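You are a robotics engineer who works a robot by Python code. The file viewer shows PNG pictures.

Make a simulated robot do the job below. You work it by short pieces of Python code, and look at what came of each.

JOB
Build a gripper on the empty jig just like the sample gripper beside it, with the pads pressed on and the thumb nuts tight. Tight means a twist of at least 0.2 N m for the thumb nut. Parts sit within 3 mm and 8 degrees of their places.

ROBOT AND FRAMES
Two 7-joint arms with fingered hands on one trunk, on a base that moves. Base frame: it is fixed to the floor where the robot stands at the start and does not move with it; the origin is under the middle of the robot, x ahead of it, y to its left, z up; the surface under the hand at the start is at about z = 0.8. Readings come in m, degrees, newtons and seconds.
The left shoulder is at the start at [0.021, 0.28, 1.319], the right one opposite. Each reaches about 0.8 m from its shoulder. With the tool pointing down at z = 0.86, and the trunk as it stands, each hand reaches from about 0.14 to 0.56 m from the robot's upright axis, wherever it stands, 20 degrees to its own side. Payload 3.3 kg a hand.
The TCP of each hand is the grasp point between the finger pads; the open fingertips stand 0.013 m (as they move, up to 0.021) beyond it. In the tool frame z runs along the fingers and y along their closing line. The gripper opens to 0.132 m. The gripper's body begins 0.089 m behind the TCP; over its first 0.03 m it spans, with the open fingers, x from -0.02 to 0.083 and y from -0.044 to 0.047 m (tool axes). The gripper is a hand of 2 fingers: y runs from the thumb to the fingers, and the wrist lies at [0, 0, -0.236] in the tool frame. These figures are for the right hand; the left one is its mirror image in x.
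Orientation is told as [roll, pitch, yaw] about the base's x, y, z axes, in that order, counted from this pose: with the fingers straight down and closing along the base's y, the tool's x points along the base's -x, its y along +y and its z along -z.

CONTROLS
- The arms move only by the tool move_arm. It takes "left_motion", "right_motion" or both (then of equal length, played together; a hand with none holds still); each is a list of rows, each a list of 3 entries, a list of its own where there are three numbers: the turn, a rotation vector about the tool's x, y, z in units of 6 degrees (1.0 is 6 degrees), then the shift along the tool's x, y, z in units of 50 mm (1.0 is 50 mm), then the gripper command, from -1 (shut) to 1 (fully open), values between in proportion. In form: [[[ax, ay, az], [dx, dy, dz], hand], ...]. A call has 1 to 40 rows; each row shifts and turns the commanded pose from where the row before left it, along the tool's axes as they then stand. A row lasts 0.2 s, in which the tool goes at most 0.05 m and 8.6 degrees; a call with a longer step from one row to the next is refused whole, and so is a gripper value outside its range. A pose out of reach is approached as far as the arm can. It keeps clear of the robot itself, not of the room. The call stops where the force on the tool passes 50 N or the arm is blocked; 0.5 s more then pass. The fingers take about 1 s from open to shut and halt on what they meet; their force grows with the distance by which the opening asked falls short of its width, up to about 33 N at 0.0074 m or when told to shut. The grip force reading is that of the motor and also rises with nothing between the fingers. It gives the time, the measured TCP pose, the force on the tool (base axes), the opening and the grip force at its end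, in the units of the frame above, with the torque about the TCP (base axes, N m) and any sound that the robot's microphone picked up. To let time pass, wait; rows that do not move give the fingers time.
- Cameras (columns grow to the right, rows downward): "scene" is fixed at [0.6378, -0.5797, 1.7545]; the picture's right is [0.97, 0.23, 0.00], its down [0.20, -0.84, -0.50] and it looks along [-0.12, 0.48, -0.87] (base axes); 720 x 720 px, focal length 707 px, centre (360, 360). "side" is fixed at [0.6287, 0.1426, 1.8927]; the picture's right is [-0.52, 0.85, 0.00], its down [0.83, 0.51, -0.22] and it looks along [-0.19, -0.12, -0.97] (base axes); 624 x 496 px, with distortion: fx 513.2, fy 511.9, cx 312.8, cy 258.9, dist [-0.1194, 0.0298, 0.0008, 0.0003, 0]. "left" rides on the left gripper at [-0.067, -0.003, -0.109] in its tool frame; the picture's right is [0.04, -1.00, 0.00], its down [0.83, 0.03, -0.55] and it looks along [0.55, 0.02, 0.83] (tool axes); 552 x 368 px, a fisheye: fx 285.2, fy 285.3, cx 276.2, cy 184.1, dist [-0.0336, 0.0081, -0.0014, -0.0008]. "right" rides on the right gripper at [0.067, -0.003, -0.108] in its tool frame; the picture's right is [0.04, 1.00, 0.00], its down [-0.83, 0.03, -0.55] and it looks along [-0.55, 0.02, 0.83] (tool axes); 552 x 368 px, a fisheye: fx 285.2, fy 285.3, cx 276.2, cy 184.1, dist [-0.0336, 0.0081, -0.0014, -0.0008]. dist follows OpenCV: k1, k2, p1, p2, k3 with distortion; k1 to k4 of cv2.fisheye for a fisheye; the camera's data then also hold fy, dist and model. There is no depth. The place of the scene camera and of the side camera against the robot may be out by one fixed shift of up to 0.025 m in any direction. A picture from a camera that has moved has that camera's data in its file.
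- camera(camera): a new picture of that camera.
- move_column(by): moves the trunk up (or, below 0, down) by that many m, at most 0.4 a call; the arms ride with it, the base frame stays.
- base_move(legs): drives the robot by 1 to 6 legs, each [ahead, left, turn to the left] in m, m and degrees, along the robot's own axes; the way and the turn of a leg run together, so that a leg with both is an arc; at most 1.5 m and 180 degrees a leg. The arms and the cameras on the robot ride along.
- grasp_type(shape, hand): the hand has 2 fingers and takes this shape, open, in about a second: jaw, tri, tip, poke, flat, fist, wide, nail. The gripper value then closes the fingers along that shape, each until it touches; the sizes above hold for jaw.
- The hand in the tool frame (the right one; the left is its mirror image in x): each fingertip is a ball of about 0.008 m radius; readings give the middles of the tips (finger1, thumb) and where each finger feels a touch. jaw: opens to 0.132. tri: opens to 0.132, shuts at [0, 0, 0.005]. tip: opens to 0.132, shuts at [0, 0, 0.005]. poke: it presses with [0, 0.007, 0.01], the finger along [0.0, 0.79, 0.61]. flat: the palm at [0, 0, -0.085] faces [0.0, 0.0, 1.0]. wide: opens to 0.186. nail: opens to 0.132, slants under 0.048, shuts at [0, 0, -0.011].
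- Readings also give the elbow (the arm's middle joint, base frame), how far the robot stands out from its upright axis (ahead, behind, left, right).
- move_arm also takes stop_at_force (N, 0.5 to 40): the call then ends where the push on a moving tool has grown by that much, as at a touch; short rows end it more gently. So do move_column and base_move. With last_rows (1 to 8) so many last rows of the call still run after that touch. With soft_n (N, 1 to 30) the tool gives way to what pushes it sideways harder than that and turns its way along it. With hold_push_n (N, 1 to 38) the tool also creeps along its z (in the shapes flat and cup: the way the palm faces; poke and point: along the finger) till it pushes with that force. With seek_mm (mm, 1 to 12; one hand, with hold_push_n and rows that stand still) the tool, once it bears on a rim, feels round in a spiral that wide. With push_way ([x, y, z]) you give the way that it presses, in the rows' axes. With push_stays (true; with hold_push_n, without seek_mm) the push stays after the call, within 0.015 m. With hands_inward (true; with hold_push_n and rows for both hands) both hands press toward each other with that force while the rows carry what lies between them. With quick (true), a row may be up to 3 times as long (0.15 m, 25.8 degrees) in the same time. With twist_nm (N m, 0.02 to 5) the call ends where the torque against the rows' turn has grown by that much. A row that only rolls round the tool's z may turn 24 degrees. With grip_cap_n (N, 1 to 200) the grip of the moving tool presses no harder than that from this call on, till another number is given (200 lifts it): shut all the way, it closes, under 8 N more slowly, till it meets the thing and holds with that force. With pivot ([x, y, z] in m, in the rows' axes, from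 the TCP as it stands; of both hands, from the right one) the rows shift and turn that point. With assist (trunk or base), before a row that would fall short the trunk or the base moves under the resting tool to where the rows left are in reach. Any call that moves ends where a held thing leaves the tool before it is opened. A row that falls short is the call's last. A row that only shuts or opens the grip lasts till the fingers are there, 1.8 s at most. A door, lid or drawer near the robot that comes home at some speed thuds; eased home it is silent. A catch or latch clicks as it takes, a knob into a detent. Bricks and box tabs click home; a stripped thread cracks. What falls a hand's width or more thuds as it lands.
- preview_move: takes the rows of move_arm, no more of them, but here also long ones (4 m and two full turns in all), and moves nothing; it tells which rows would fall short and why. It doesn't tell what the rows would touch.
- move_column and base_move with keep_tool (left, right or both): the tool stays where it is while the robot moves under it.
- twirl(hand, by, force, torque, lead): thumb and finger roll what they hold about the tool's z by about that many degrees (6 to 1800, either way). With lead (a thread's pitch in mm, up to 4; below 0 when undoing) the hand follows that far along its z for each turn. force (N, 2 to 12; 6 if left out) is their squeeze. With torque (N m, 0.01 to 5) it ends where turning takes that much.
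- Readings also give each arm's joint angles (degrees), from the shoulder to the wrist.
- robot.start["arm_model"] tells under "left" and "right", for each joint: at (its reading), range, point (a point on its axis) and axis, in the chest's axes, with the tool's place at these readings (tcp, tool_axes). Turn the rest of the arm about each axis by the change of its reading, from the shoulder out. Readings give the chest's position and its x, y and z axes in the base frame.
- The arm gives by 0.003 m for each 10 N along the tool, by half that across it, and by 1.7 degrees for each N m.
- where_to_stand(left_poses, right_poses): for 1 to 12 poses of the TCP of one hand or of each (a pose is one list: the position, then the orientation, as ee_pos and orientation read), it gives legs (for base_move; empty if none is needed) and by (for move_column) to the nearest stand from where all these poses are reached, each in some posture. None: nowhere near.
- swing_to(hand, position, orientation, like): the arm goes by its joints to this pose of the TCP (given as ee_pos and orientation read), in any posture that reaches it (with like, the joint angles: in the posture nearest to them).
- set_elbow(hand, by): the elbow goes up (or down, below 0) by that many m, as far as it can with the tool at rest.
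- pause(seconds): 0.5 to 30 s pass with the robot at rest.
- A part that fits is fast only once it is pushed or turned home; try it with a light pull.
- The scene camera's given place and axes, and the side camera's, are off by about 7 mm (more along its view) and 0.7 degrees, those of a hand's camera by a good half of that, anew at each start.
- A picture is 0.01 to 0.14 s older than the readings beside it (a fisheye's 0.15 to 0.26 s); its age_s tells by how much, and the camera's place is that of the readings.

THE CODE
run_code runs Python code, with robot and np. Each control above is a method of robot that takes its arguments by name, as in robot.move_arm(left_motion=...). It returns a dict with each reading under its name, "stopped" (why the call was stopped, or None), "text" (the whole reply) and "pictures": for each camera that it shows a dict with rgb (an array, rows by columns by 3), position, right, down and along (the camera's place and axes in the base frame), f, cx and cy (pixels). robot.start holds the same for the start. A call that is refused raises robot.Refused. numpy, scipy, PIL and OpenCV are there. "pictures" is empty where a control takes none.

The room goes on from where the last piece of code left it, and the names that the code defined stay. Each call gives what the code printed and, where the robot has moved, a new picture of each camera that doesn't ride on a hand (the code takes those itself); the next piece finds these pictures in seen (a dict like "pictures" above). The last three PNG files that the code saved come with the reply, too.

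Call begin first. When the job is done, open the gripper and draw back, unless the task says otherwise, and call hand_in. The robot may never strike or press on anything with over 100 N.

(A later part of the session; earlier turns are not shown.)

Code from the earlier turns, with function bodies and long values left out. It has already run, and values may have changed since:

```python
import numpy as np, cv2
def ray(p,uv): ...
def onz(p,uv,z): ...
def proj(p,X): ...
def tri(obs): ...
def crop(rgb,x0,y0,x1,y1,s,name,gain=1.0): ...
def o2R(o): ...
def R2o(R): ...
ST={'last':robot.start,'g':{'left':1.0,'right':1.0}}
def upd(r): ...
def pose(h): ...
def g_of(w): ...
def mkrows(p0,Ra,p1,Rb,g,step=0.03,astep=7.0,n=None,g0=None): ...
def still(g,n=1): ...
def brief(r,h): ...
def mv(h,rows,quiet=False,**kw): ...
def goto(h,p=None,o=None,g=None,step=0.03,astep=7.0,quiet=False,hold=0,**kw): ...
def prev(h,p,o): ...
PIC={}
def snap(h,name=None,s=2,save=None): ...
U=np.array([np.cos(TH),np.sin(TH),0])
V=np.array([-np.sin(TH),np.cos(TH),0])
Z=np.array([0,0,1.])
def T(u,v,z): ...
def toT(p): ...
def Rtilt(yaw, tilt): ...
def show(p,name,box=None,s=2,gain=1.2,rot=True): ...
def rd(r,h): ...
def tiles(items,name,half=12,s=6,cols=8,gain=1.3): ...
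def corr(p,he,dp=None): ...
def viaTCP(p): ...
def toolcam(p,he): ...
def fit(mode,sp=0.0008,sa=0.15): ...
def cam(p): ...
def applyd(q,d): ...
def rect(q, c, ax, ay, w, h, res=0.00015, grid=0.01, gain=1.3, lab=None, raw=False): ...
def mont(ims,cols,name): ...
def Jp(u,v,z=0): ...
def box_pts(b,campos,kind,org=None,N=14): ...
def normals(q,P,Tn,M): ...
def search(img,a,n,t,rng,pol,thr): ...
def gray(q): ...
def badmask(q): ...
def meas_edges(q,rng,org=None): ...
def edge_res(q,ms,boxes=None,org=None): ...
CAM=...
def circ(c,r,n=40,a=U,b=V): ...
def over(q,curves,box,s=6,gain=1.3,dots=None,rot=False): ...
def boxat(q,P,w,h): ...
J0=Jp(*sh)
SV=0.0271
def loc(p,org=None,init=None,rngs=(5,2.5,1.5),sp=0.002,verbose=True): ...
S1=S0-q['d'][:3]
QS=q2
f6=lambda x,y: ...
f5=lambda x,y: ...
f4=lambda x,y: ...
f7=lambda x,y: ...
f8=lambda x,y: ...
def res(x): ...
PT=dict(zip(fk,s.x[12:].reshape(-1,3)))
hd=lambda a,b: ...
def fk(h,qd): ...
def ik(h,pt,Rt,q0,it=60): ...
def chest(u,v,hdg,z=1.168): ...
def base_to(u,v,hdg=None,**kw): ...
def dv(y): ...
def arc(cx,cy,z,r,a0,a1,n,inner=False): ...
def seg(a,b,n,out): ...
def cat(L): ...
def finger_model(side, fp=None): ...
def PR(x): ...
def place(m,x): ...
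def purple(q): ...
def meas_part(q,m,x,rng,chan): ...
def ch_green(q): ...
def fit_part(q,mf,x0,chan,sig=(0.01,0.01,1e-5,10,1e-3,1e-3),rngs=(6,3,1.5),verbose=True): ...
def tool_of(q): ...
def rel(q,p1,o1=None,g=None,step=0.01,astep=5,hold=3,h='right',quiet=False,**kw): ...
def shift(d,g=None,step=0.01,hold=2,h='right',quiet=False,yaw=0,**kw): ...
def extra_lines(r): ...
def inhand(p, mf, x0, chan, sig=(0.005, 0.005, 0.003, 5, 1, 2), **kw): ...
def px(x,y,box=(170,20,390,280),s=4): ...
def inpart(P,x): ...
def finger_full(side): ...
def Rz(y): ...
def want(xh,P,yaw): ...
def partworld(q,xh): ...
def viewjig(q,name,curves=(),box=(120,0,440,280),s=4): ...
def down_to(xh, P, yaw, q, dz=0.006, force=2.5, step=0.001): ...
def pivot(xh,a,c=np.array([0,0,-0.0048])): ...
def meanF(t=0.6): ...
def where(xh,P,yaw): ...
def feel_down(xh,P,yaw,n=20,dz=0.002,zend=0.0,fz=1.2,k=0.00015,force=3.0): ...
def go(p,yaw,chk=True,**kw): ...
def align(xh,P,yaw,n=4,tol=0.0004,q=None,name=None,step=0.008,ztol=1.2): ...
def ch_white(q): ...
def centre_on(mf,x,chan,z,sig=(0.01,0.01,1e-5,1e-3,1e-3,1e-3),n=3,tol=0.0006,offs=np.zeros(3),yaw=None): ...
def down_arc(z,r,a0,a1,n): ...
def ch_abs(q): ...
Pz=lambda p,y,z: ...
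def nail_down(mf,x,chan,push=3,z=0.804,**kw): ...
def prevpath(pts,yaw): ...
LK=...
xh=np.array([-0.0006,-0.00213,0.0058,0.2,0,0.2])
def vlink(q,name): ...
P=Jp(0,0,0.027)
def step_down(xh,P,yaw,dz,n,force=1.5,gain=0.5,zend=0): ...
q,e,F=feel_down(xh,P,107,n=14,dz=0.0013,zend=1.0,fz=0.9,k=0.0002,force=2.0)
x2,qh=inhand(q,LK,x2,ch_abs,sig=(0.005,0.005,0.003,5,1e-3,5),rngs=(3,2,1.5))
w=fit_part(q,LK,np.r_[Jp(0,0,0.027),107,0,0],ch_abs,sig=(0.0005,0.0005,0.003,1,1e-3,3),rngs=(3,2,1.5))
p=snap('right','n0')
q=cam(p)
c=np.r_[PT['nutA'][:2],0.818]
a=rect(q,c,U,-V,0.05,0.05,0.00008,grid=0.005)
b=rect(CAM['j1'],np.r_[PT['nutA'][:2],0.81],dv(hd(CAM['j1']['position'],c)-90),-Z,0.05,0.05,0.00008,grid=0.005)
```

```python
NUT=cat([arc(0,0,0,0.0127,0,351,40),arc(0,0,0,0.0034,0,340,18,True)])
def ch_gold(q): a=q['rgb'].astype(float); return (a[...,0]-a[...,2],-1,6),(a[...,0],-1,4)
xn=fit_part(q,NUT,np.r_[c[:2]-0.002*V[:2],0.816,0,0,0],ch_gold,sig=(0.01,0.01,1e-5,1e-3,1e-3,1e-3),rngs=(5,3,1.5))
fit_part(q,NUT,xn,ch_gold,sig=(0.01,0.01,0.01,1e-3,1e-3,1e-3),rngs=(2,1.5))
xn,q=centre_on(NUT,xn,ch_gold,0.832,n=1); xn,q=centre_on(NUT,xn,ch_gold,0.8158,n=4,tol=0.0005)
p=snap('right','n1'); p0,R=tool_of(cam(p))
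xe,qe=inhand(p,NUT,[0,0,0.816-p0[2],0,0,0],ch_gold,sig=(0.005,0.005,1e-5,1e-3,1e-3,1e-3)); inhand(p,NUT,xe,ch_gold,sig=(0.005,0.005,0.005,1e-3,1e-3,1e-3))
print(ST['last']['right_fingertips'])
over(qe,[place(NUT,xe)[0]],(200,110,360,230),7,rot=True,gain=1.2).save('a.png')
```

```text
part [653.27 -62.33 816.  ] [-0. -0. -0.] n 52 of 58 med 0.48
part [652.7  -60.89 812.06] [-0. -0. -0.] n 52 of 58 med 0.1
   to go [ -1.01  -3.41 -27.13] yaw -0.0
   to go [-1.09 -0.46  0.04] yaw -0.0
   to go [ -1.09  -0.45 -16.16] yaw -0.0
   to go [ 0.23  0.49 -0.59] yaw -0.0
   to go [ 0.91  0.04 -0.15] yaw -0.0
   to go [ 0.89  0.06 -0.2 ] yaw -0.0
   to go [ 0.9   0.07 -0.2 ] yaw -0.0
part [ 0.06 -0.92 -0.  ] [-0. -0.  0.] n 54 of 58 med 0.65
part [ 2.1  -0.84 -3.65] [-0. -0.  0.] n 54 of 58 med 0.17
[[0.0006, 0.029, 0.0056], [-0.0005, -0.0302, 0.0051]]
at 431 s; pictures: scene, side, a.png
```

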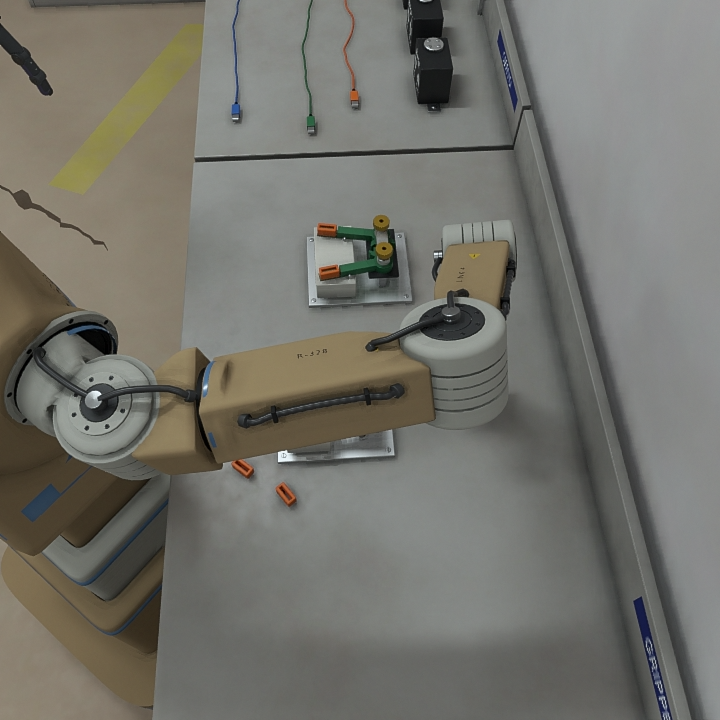

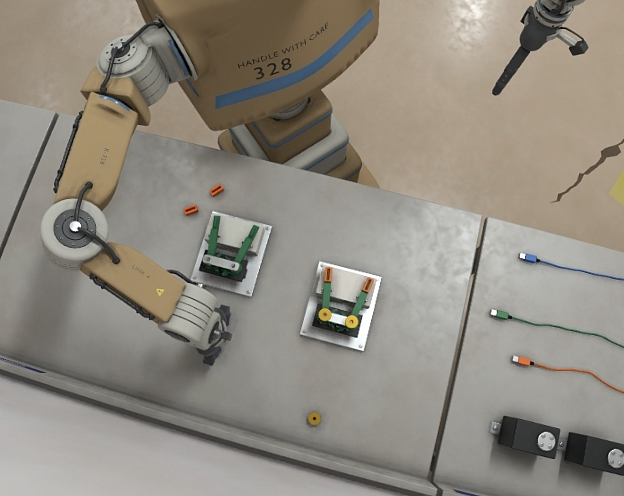

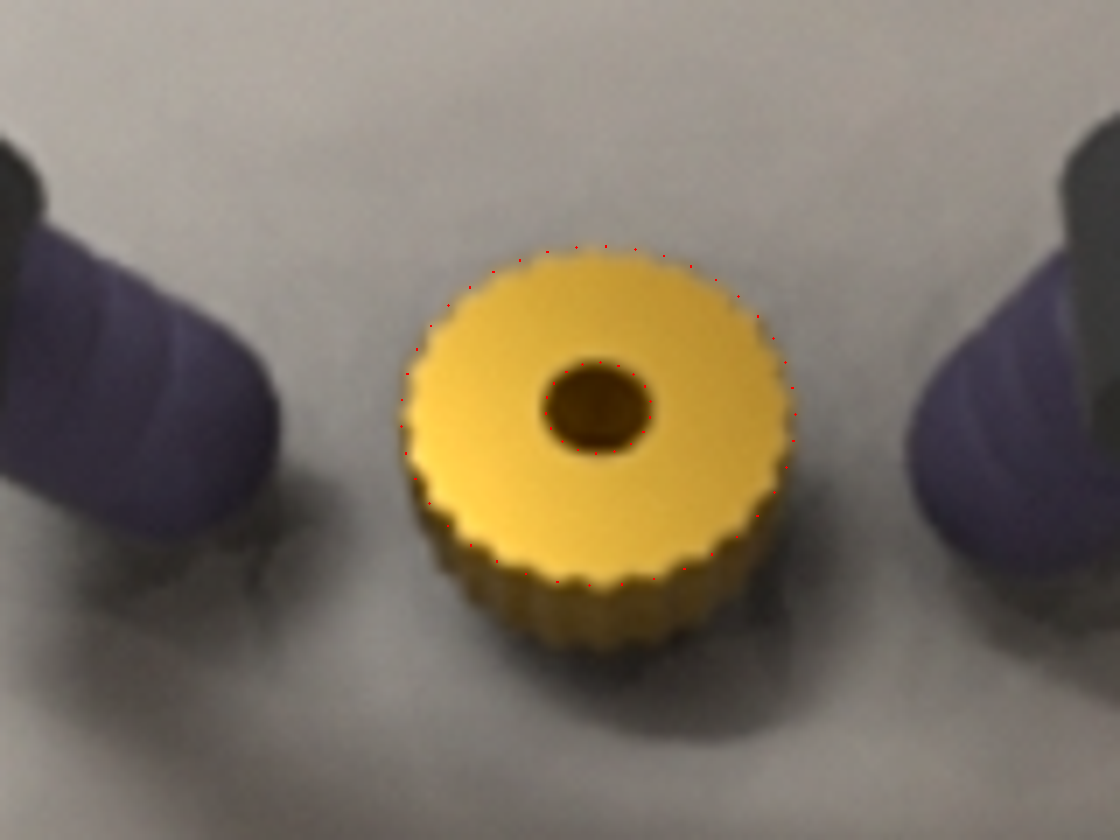

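```python
obs=[(cam(PIC['n1']),proj(qe,xe[:3])),(cam(PIC['n0']),(552-547.5/2-.5,368-477.5/2-.5)),(CAM['j1'],proj(CAM['j1'],np.r_[PT['nutA'][:2],0.8147])),(cam(PIC['sa0']),(552-243/2-.5,368-701/2-.5)),(cam(PIC['f1b']),(552-207/2-.5,368-303.5/2-.5))]
print(tri(obs))
qs=QS; X=S1-SV*V; a=rect(qs,X+Z*0.035,dv(hd(qs['position'],X)-90),-Z,0.04,0.04,0.00005,grid=0.005); a.save('a.png')
```

```text
(array([ 0.6526, -0.0608,  0.8148]), array([0.0006, 0.0009, 0.0004, 0.0004, 0.0007]))
at 431 s; pictures: a.png
```

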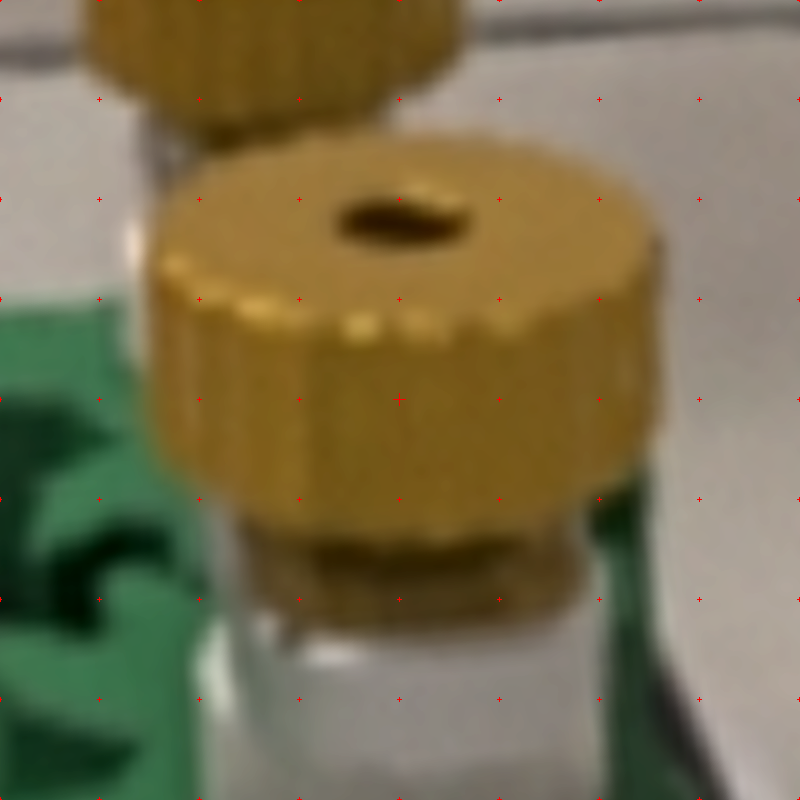

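```python
NUT=cat([arc(0,0,0,0.0124,0,351,40),arc(0,0,0,0.0034,0,340,18,True)])
xn[2]=0.8149; xn,q=centre_on(NUT,xn,ch_gold,0.8152,n=4,tol=0.0005)
p=snap('right','n1'); p0,R=tool_of(cam(p))
xe,qe=inhand(p,NUT,[0,0,0.8149-p0[2],0,0,0],ch_gold,sig=(0.005,0.005,1e-5,1e-3,1e-3,1e-3)); inhand(p,NUT,xe,ch_gold,sig=(0.005,0.005,0.005,1e-3,1e-3,1e-3))
r=mv('right',still(g_of(0.032),2),quiet=True); r=mv('right',still(-1,4),grip_cap_n=12); extra_lines(r)
r=shift([0,0,0.024],step=0.008,hold=3); extra_lines(r)
NUT2=cat([NUT,down_arc(-0.0102,0.0127,125,235,16)])
inhand(PIC['n1'],NUT2,xe,ch_gold,sig=(0.005,0.005,1e-5,1e-3,5,5))
xh,qh=inhand(snap('right','n2'),NUT2,xe,ch_gold,sig=(0.005,0.005,0.0003,1e-3,5,5))
mont([over(qe,[place(NUT2,xe)[0]],(230,120,330,220),6,rot=True,gain=1.2),over(qh,[place(NUT2,xh)[0]],(230,120,330,220),6,rot=True,gain=1.2)],2,'a.png')
```

```text
to go [ 0.89  0.58 -0.8 ] yaw -0.0
   to go [ 0.08 -0.17  0.55] yaw -0.0
part [-0.16 -0.08  0.25] [0. 0. 0.] n 54 of 58 med 0.17
part [-0.1  -0.08  0.16] [0. 0. 0.] n 54 of 58 med 0.16
right t 433.5 pos [0.6539, -0.0613, 0.8147] ori [0.3, 0.2, 106.8] F [-0.2, -0.3, 0.6] T [0.01, -0.01, -0.01] open 0.0246 gf 11.9 stopped: stopped in row 1 (right hand): the held thing left the tool; the commanded pose is now the measured one
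   | right_mean force: [-0.43, -0.16, 0.56]
   | right_fingertips: [[-0.0002, 0.0182, 0.004], [0.0001, -0.0202, 0.004]]
   | right_touch: [[0.0004, 0.012, 0.0042], [0.0, -0.0134, 0.0045]]
   | stopped in row 1 (right hand): the held thing left the tool; the commanded pose is now the measured one
right t 434.8 pos [0.6531, -0.0591, 0.8384] ori [0.3, 0.2, 106.8] F [-0.4, 0.0, -0.3] T [0.0, 0.02, 0.04] open 0.0234 gf 11.7 stopped: None
   | right_mean force: [0.0, -0.22, -0.38]
   | right_fingertips: [[-0.0001, 0.0173, 0.0043], [-0.0004, -0.019, 0.0047]]
   | right_touch: [[-0.0004, 0.0113, 0.004], [0.0, -0.0127, 0.0037]]
part [-0.06 -0.08  0.25] [ 0.   -0.42 -1.14] n 70 of 74 med 0.29
part [ 0.95 -0.66 -1.47] [-0.   -0.54 -2.98] n 62 of 74 med 0.18
at 435 s; pictures: scene, side, a.png
```

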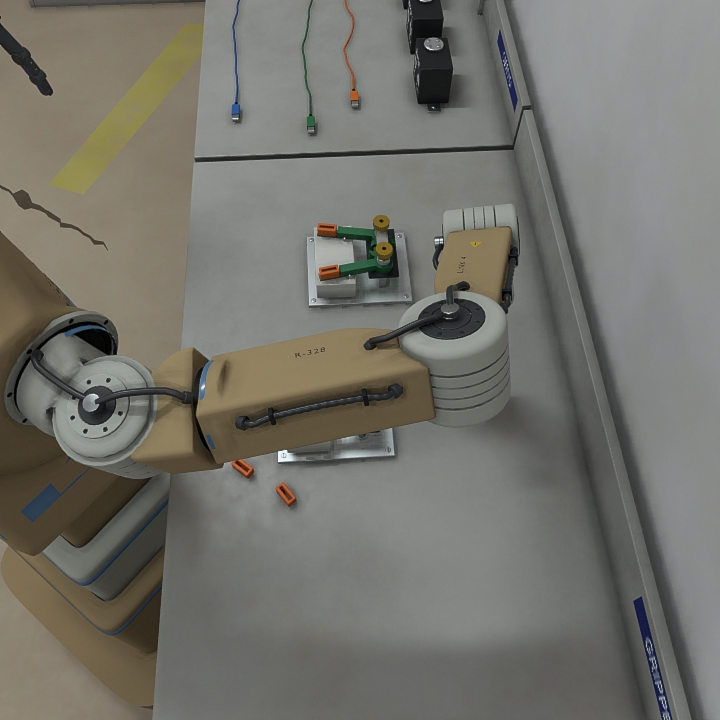

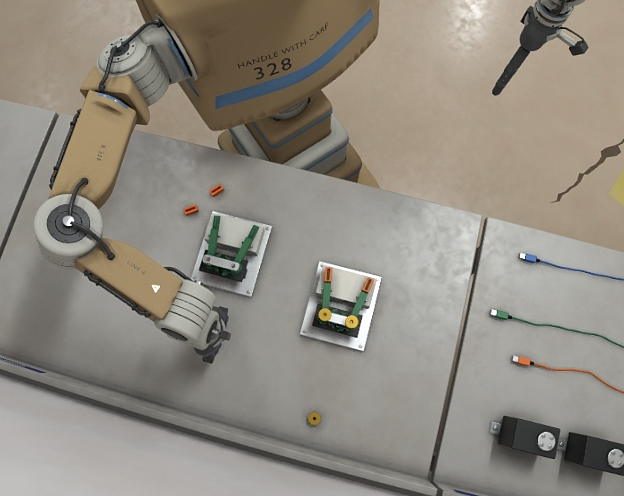

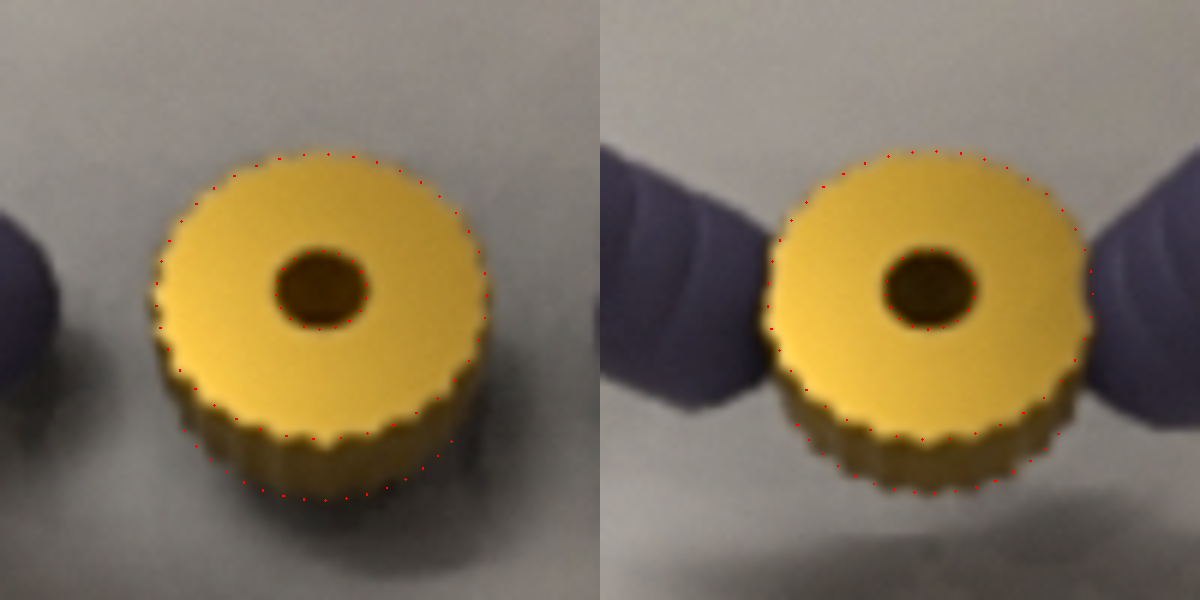

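```python
xh=np.array([0.0001,-0.00066,-0.0001,0,0,-0.8])
go(T(0.58,-0.26,0.915),107,step=0.015,quiet=True)
go(Jp(0,-SV,0.066),107,step=0.015,hold=3)
p=snap('right','n3'); q=loc(p,rngs=(8,4,2.5,1.5),sp=0.004)
x2,qh=inhand(p,NUT,xh,ch_gold,sig=(0.005,0.005,1e-5,1e-3,1e-3,1e-3)); xh[:2]=x2[:2]
q=align(xh,Jp(0,-SV,0.0545),107,q=q,n=7,tol=0.0004)
P=Jp(0,-SV,0.043)
q,e,F=step_down(xh,P,107,0.0015,5,force=2.0)
x2,qh=inhand(q,NUT,xh,ch_gold,sig=(0.005,0.005,1e-5,1e-3,1e-3,1e-3))
over(q,[],(210,80,350,240),7,rot=True,gain=1.2).save('a.png')
```

```text
joints [121.8, 52.5, -124.2, 99.3, -77.4, 15.8, 1.9]
right t 438.9 pos [0.534, -0.1608, 0.9111] ori [0.0, 0.0, 107.4] F [0.3, 0.6, -1.0] T [0.01, -0.03, 0.01] open 0.0233 gf 12.0 stopped: None
   joints [129.0, 60.4, -123.4, 136.6, -77.1, 11.5, 30.6]
loc d mm [-0.59  0.35 -0.55] deg [ 0.04 -0.03 -0.6 ] n 57 inl 56 med 0.11
part [ 0.15 -0.68 -0.1 ] [ 0.   0.  -0.8] n 47 of 58 med 0.15
   err u,v,z mm [-0.22  0.13 11.38] yaw,roll,pitch -0.22 [-0.06 -0.83]
   err u,v,z mm [ 0.25 -0.65 -0.25] yaw,roll,pitch 0.27 [-0.06 -0.33]
   err u,v,z mm [ 0.24 -0.63 -0.25] yaw,roll,pitch 0.29 [-0.06 -0.28]
   err u,v,z mm [ 0.24 -0.64 -0.24] yaw,roll,pitch 0.28 [-0.06 -0.3 ]
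   err u,v,z mm [ 0.26 -0.67 -0.22] yaw,roll,pitch 0.26 [-0.06 -0.32]
   err u,v,z mm [0.65 0.48 0.25] yaw,roll,pitch 0.24 [-0.08 -0.28]
   err u,v,z mm [0.65 0.47 0.26] yaw,roll,pitch 0.25 [-0.08 -0.29]
   err u,v,z mm [ 0.38 -0.74 -0.24] yaw,roll,pitch 0.28 [-0.06 -0.35]
   [-0.09 -0.04 10.37] 0.24 F [-0.1 -0.2 -0.8] open 0.0233
   [-0.26  0.78  8.87] 0.23 F [-0.1 -0.1 -0.4] open 0.0233
   [0.19 0.19 7.42] 0.28 F [-0.3  0.5 -0.2] open 0.0233
right t 452.6 pos [0.5346, -0.1604, 0.8925] ori [0.0, 0.5, 107.4] F [0.6, -0.4, -1.5] T [0.01, 0.01, -0.02] open 0.0233 gf 11.8 stopped: stopped in row 4 (right hand): the force on the tool changed by as much as was asked; the commanded pose now lies on the row's line, as far along as the tool got
   [-0.09  0.52  3.99] 0.28 F [ 0.4 -0.4 -2.1] open 0.0233
part [-0.13 -0.95 -0.1 ] [ 0.   0.  -0.8] n 44 of 58 med 0.26
at 453 s; pictures: scene, side, a.png
```

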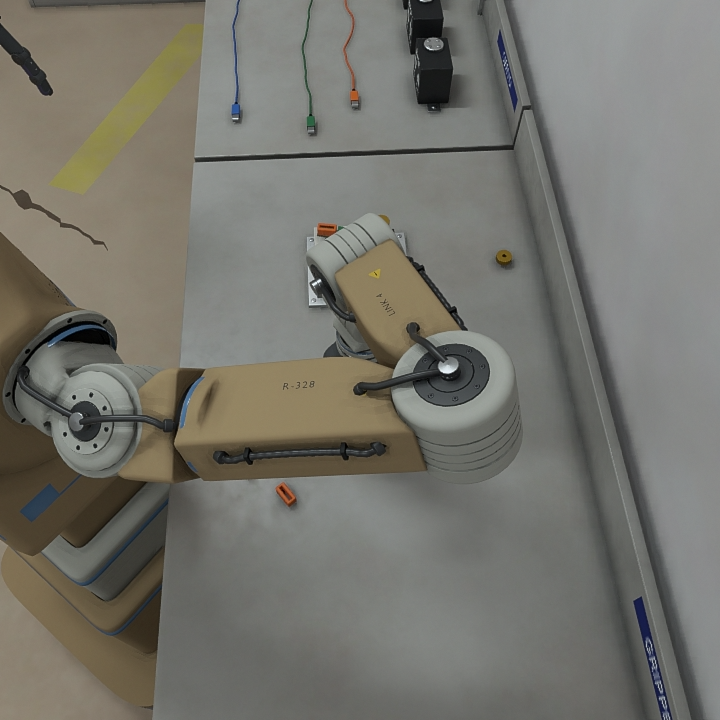

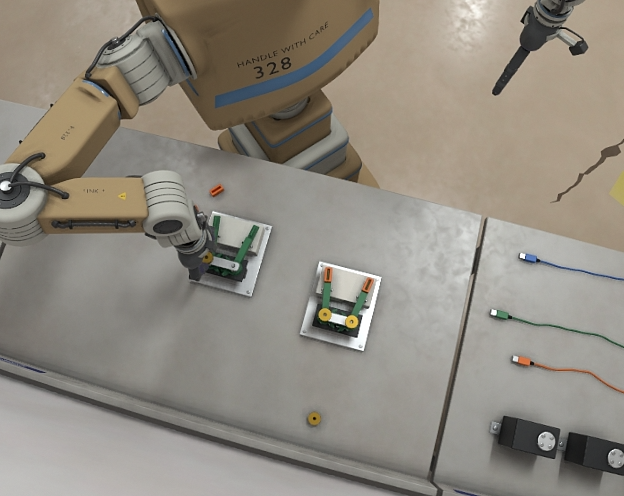

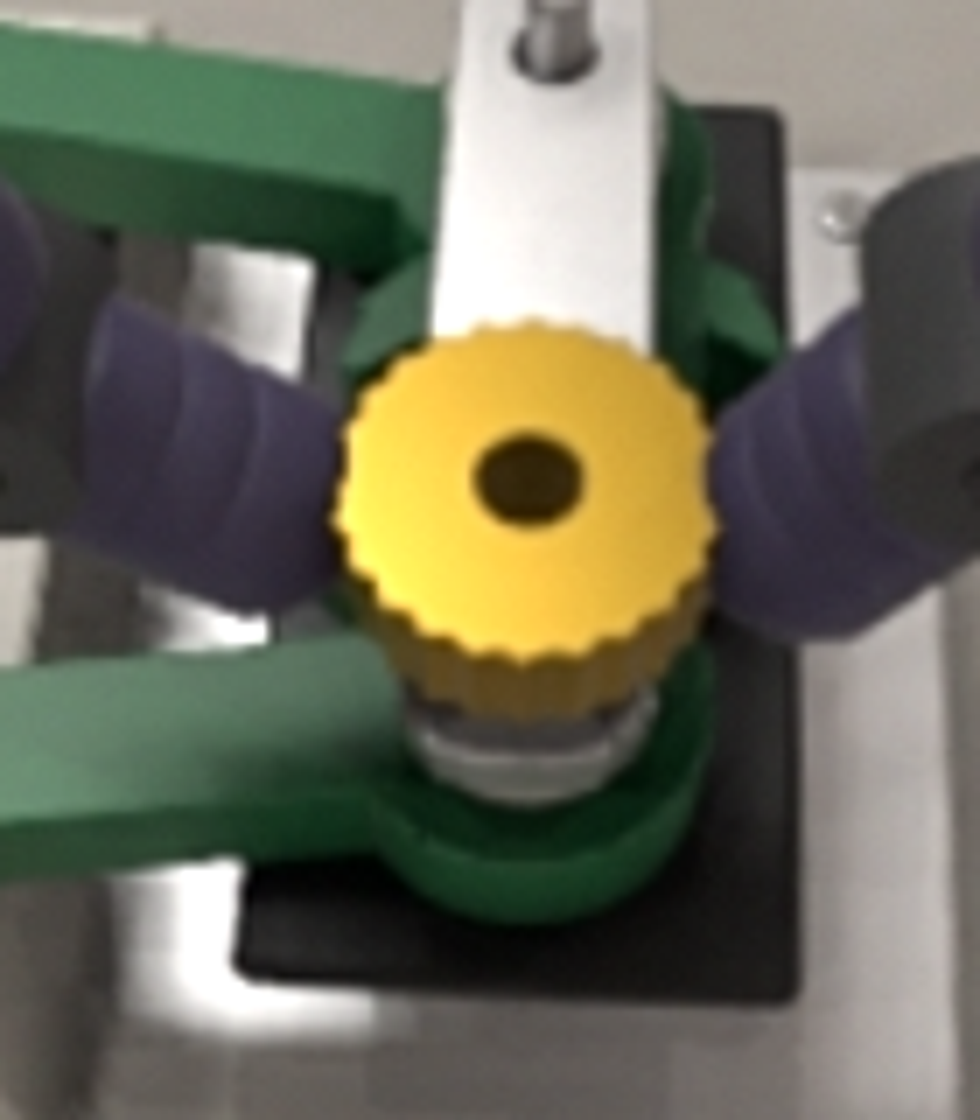

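```python
r=upd(robot.twirl(hand='right',by=120,force=6,torque=0.1,lead=1.0)); print(r['text'])
def nut_z(sv,z0=0.045,name=None):
    q=loc(snap('right',name),init=ST.get('d'),rngs=(6,3,1.5),sp=0.004,verbose=False); ST['d']=q['d']
    w=fit_part(q,NUT,np.r_[Jp(0,sv,z0),0,0,0],ch_gold,sig=(1e-4,1e-4,0.01,1e-3,1e-3,1e-3),rngs=(4,2,1.5),verbose=False)
    p0,R=tool_of(q); print('nut top',(toT(w[:3]-Jp(0,sv,0))*1000).round(2),'tcp',(toT(p0-Jp(0,sv,0))*1000).round(2),'ori',R2o(R).round(1)); return q,w
q,w=nut_z(-SV,0.047)
over(q,[place(NUT,w)[0]],(190,60,370,260),5,rot=True,gain=1.2).save('a.png')
```

```text
time: 460.9
left_ee_pos: [-0.0944, 0.1779, 1.0295]
left_orientation: [0.1, 0.0, 82.6]
left_ft_force: [-0.3, -0.5, -0.6]
left_mean force: [0.04, -0.23, 0.14]
left_wrist_torque: [0.01, 0.03, -0.02]
left_opening: 0.1318
left_finger_force: 0.1
left_shape: jaw
left_fingertips: [[0.0004, 0.0739, 0.0041], [-0.0003, -0.0752, 0.0048]]
left_joint angles: [150.9, 48.3, -131.4, 118.6, -79.5, 34.4, -103.2]
left_elbow: [-0.2827, 0.0698, 1.3379]
right_ee_pos: [0.5352, -0.1591, 0.891]
right_orientation: [-0.4, -0.3, -12.6]
right_ft_force: [0.1, 0.5, -1.0]
right_mean force: [0.28, 0.34, -0.05]
right_wrist_torque: [0.02, 0.0, -0.01]
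right_opening: 0.0333
right_finger_force: 0.1
right_shape: tip
right_fingertips: [[0.0001, 0.0237, 0.0055], [0.0, -0.0239, 0.0053]]
right_joint angles: [113.7, 62.2, -109.2, 135.2, -83.6, 7.3, 149.9]
right_elbow: [0.6487, -0.3232, 1.2197]
trunk travel left (down, up): [-0.454, 0.307]
robot x, y, heading: [0.0948, -0.2673, 65.4]
stands out: [0.417, 0.299, 0.557, 0.59]
chest position: [0.1008, -0.2572, 1.1697]
chest axes: [[0.4136, 0.9098, -0.0359], [-0.9103, 0.4139, 0.0001], [0.015, 0.0326, 0.9994]]
fingers rolled: 120.0
strokes: 2
nut top [-0.05 -0.11 46.68] tcp [-0.19  1.01 46.74] ori [ -0.5  -0.1 -12.6]
at 461 s; pictures: scene, side, a.png
```

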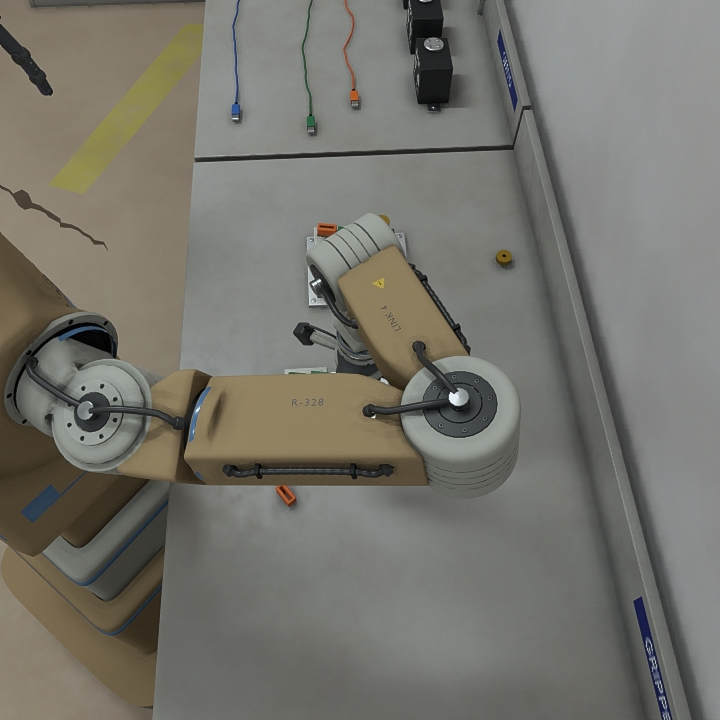

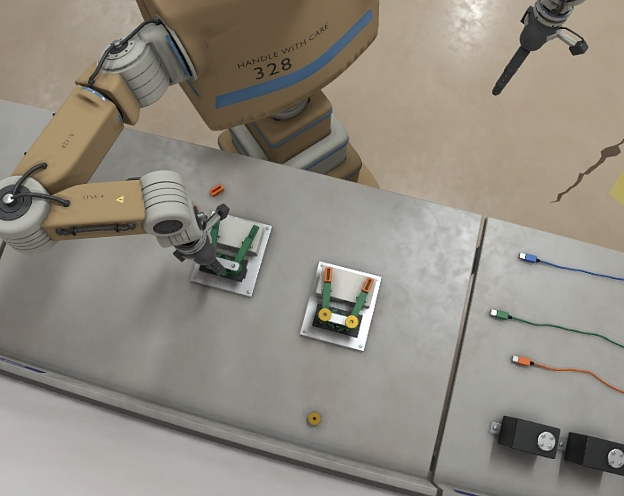

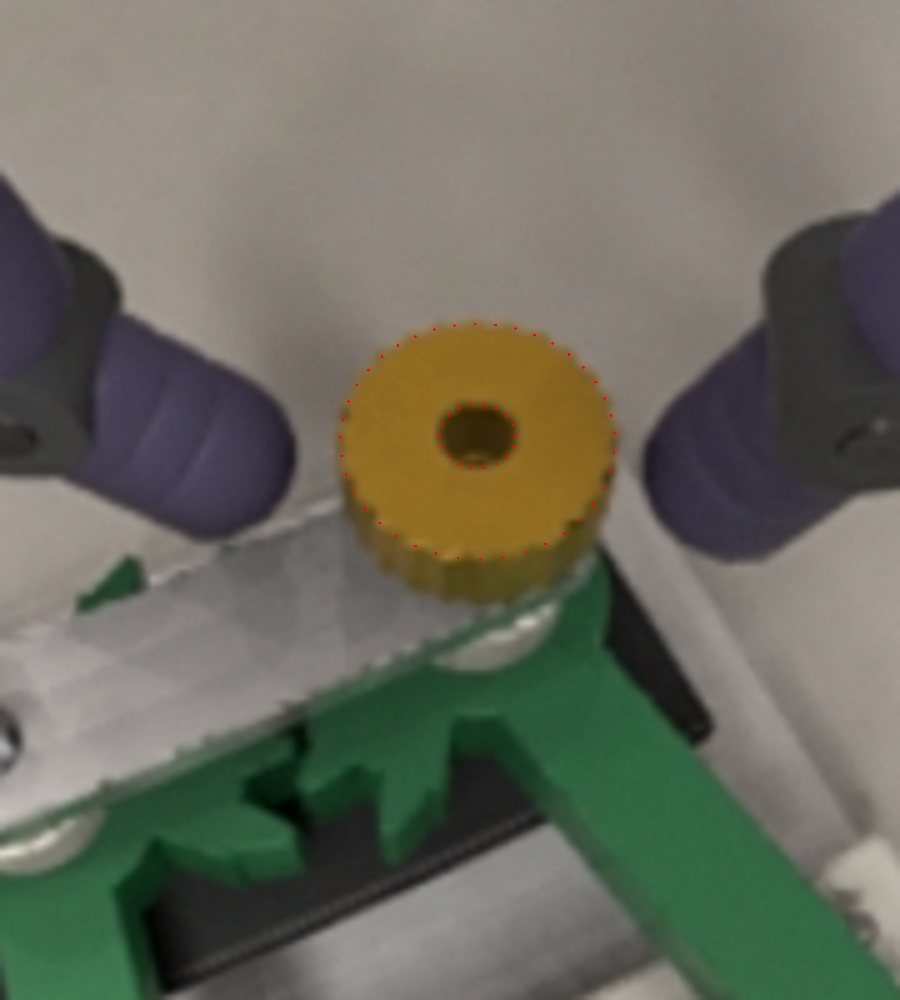

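```python
shift([0,0,0.035],step=0.008,hold=0,quiet=True)
go(T(0.50,-0.26,0.94),60,quiet=True)
r=base_to(*toT(np.r_[ST['last']['robot x, y, heading'][:2],0])[:2],40); brief(r,'right')
mv('right',still(g_of(0.036),4),quiet=True,grip_cap_n=200)
go(Jp(0,-SV,0.075),140,hold=3)
XT=np.zeros(6)
def tcp_to(P,yaw,n=4,tol=0.0006): return align(XT,P,yaw,n=n,tol=tol)
ST['d']=None
q=tcp_to(Jp(0,-SV,0.060),140,n=1)
q=tcp_to(Jp(0,-SV,0.0467),140)
q,w=nut_z(-SV,0.0467); print(ST['last']['right_joint angles'])
over(q,[place(NUT,w)[0]],(190,60,370,260),5,rot=True,gain=1.2).save('a.png')
```

```text
joints [130.8, 50.7, -125.3, 120.0, -75.1, 18.6, 69.6]
base [ 0.0145 -0.2837] 39.7 stopped None
right t 467.0 pos [0.5796, -0.3189, 0.9416] ori [0.0, 0.2, 34.0] F [0.3, 0.0, -0.2] T [0.04, 0.01, -0.05] open 0.0 gf 11.6 stopped: None
right t 473.1 pos [0.5354, -0.1592, 0.9186] ori [-0.1, -0.2, 139.9] F [0.0, -0.1, 0.2] T [0.01, 0.03, 0.0] open 0.0348 gf 0.1 stopped: None
   joints [122.0, 18.8, -125.3, 101.2, -60.2, 23.0, -20.5]
   err u,v,z mm [ 0.39  1.   14.7 ] yaw,roll,pitch -0.13 [-0.14 -0.21]
   err u,v,z mm [ 0.01 -0.74 -0.06] yaw,roll,pitch -0.14 [-0.15 -0.12]
   err u,v,z mm [ 0.02 -0.75 13.26] yaw,roll,pitch -0.15 [-0.14 -0.12]
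   err u,v,z mm [ 1.24 -0.91 -0.41] yaw,roll,pitch -0.15 [-0.23 -0.23]
   err u,v,z mm [ 0.96  0.41 -0.62] yaw,roll,pitch -0.14 [-0.15 -0.15]
   err u,v,z mm [-0.28 -0.26  0.09] yaw,roll,pitch -0.12 [-0.13 -0.19]
nut top [ 0.3  -0.21 47.82] tcp [-0.27 -0.26 46.8 ] ori [ -0.1  -0.2 139.9]
[118.1, 18.5, -126.1, 101.0, -58.6, 19.2, -20.2]
at 478 s; pictures: scene, side, a.png
```

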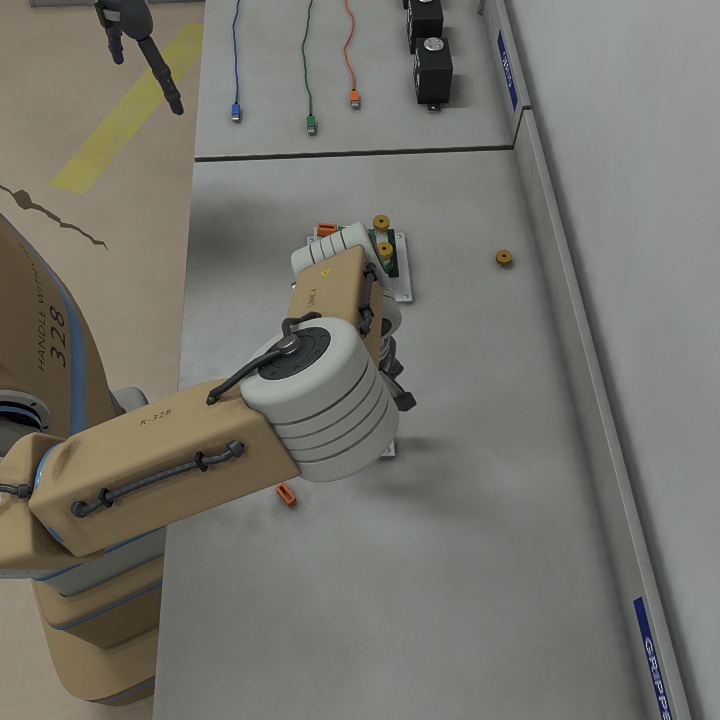

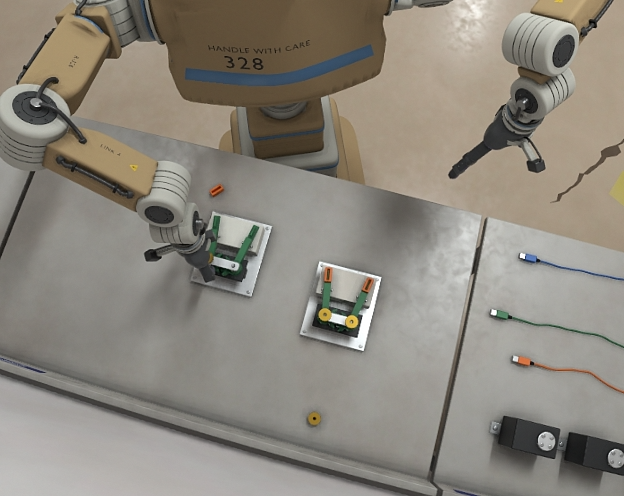

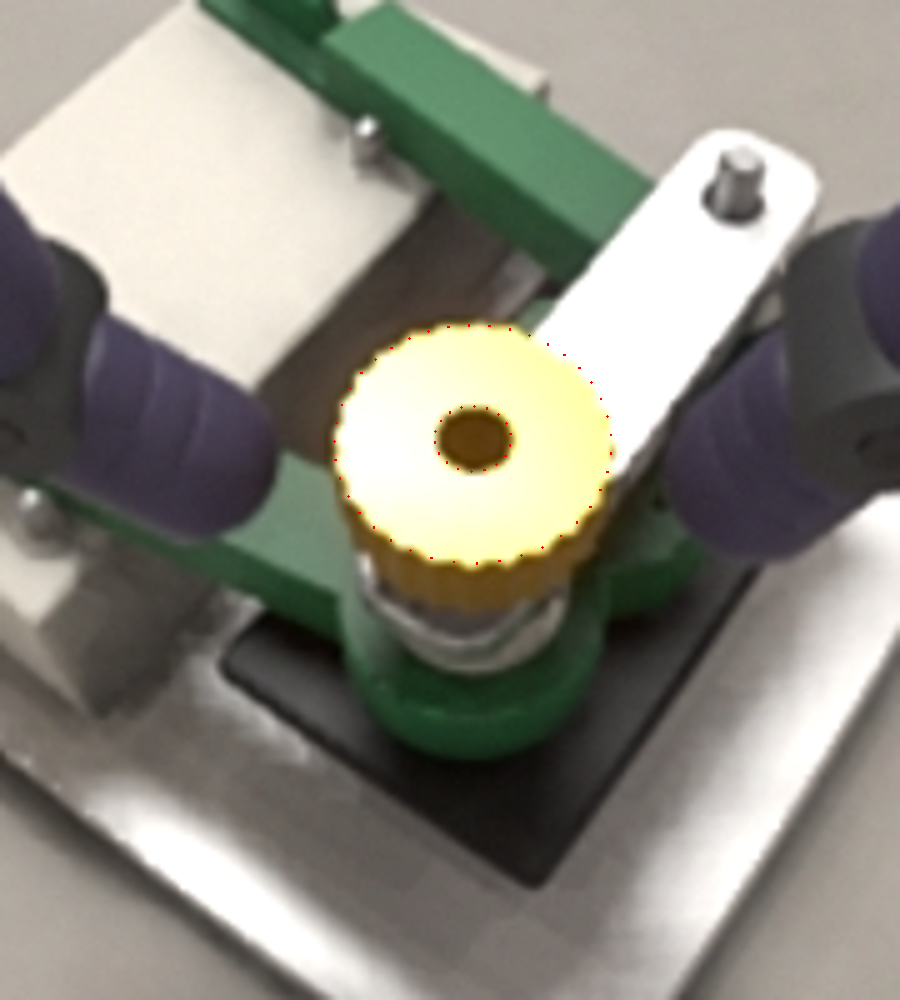

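```python
def twirl(**kw):
    r=upd(robot.twirl(hand='right',**kw)); ST['g']['right']=g_of(max(r['right_opening'],0.033)); brief(r,'right'); extra_lines(r); print('   joints',r['right_joint angles']); return r
r=twirl(by=720,force=6,torque=0.1,lead=1.0)
q,w=nut_z(-SV,0.045)
over(q,[place(NUT,w)[0]],(190,60,370,260),5,rot=True,gain=1.0).save('a.png')
```

```text
right t 516.8 pos [0.5346, -0.1594, 0.8893] ori [-0.3, 0.0, -40.5] F [0.0, 0.1, 0.6] T [-0.03, -0.03, 0.01] open 0.028 gf 0.1 stopped: None
   | right_mean force: [-0.22, 0.23, 0.22]
   | right_fingertips: [[-0.0004, 0.0218, 0.0046], [-0.0001, -0.0223, 0.0053]]
   | fingers rolled: 720.0
   | strokes: 5
   joints [100.6, 23.8, -98.0, 95.3, -84.9, 7.7, 151.6]
nut top [-0.06  0.03 44.98] tcp [-0.2   0.51 44.79] ori [ -0.5   0.1 -40.7]
at 517 s; pictures: scene, side, a.png
```

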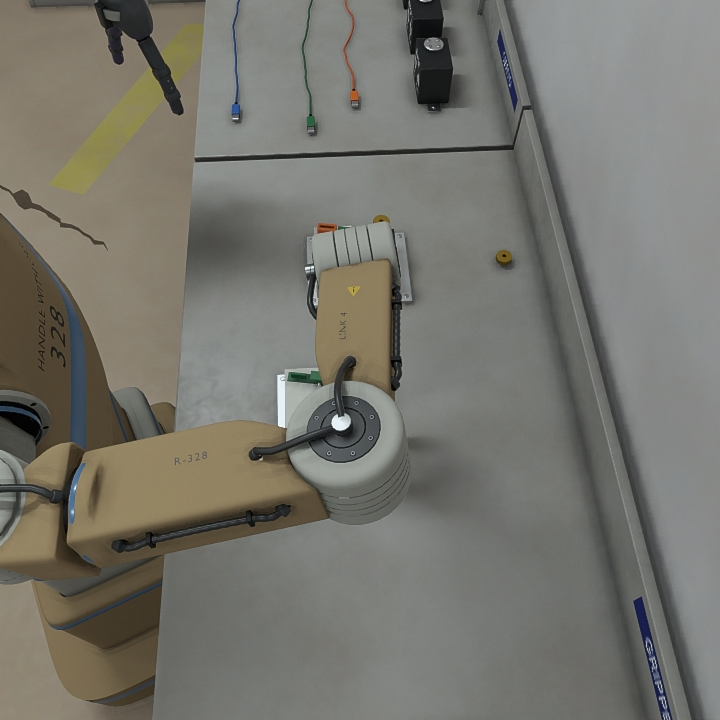

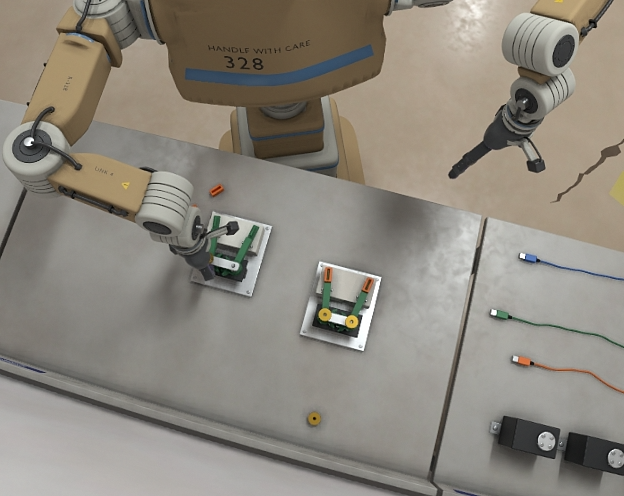

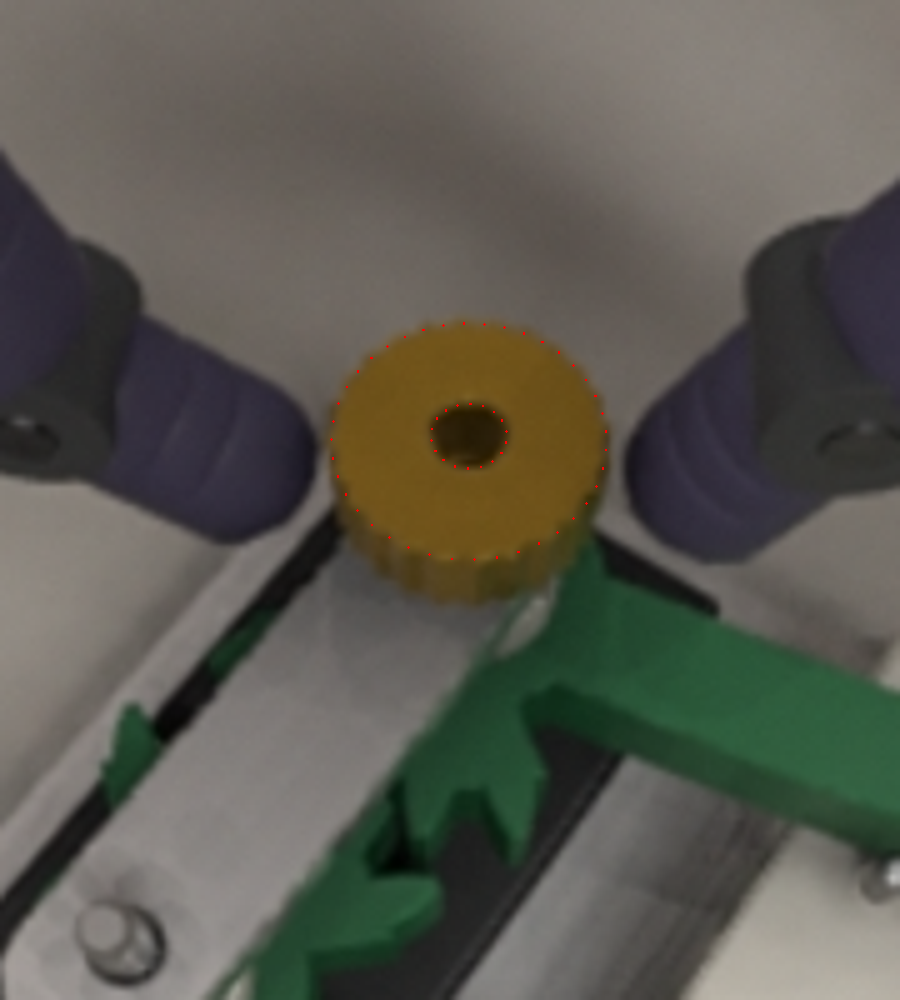

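```python
r=twirl(by=1080,force=6,torque=0.1,lead=1.0)
q,w=nut_z(-SV,0.043)
over(q,[place(NUT,w)[0]],(190,60,370,260),5,rot=True,gain=1.0).save('a.png')
```

```text
right t 571.6 pos [0.5351, -0.1597, 0.8885] ori [-0.4, 0.1, 47.3] F [-0.7, -0.7, -0.5] T [0.0, -0.01, -0.02] open 0.0312 gf 0.0 stopped: the twist at the wrist rose to the torque asked for
   | right_mean force: [0.5, -0.47, 0.41]
   | right_fingertips: [[-0.0002, 0.0229, 0.005], [0.0007, -0.0241, 0.005]]
   | fingers rolled: 685.0
   | strokes: 6
   | stopped: the twist at the wrist rose to the torque asked for
   joints [102.5, 23.1, -101.3, 96.0, -82.2, 8.7, 64.8]
nut top [-0.22 -0.67 40.41] tcp [-0.88  0.   39.77] ori [ 0.6 -1.  46.7]
at 572 s; pictures: scene, side, a.png
```

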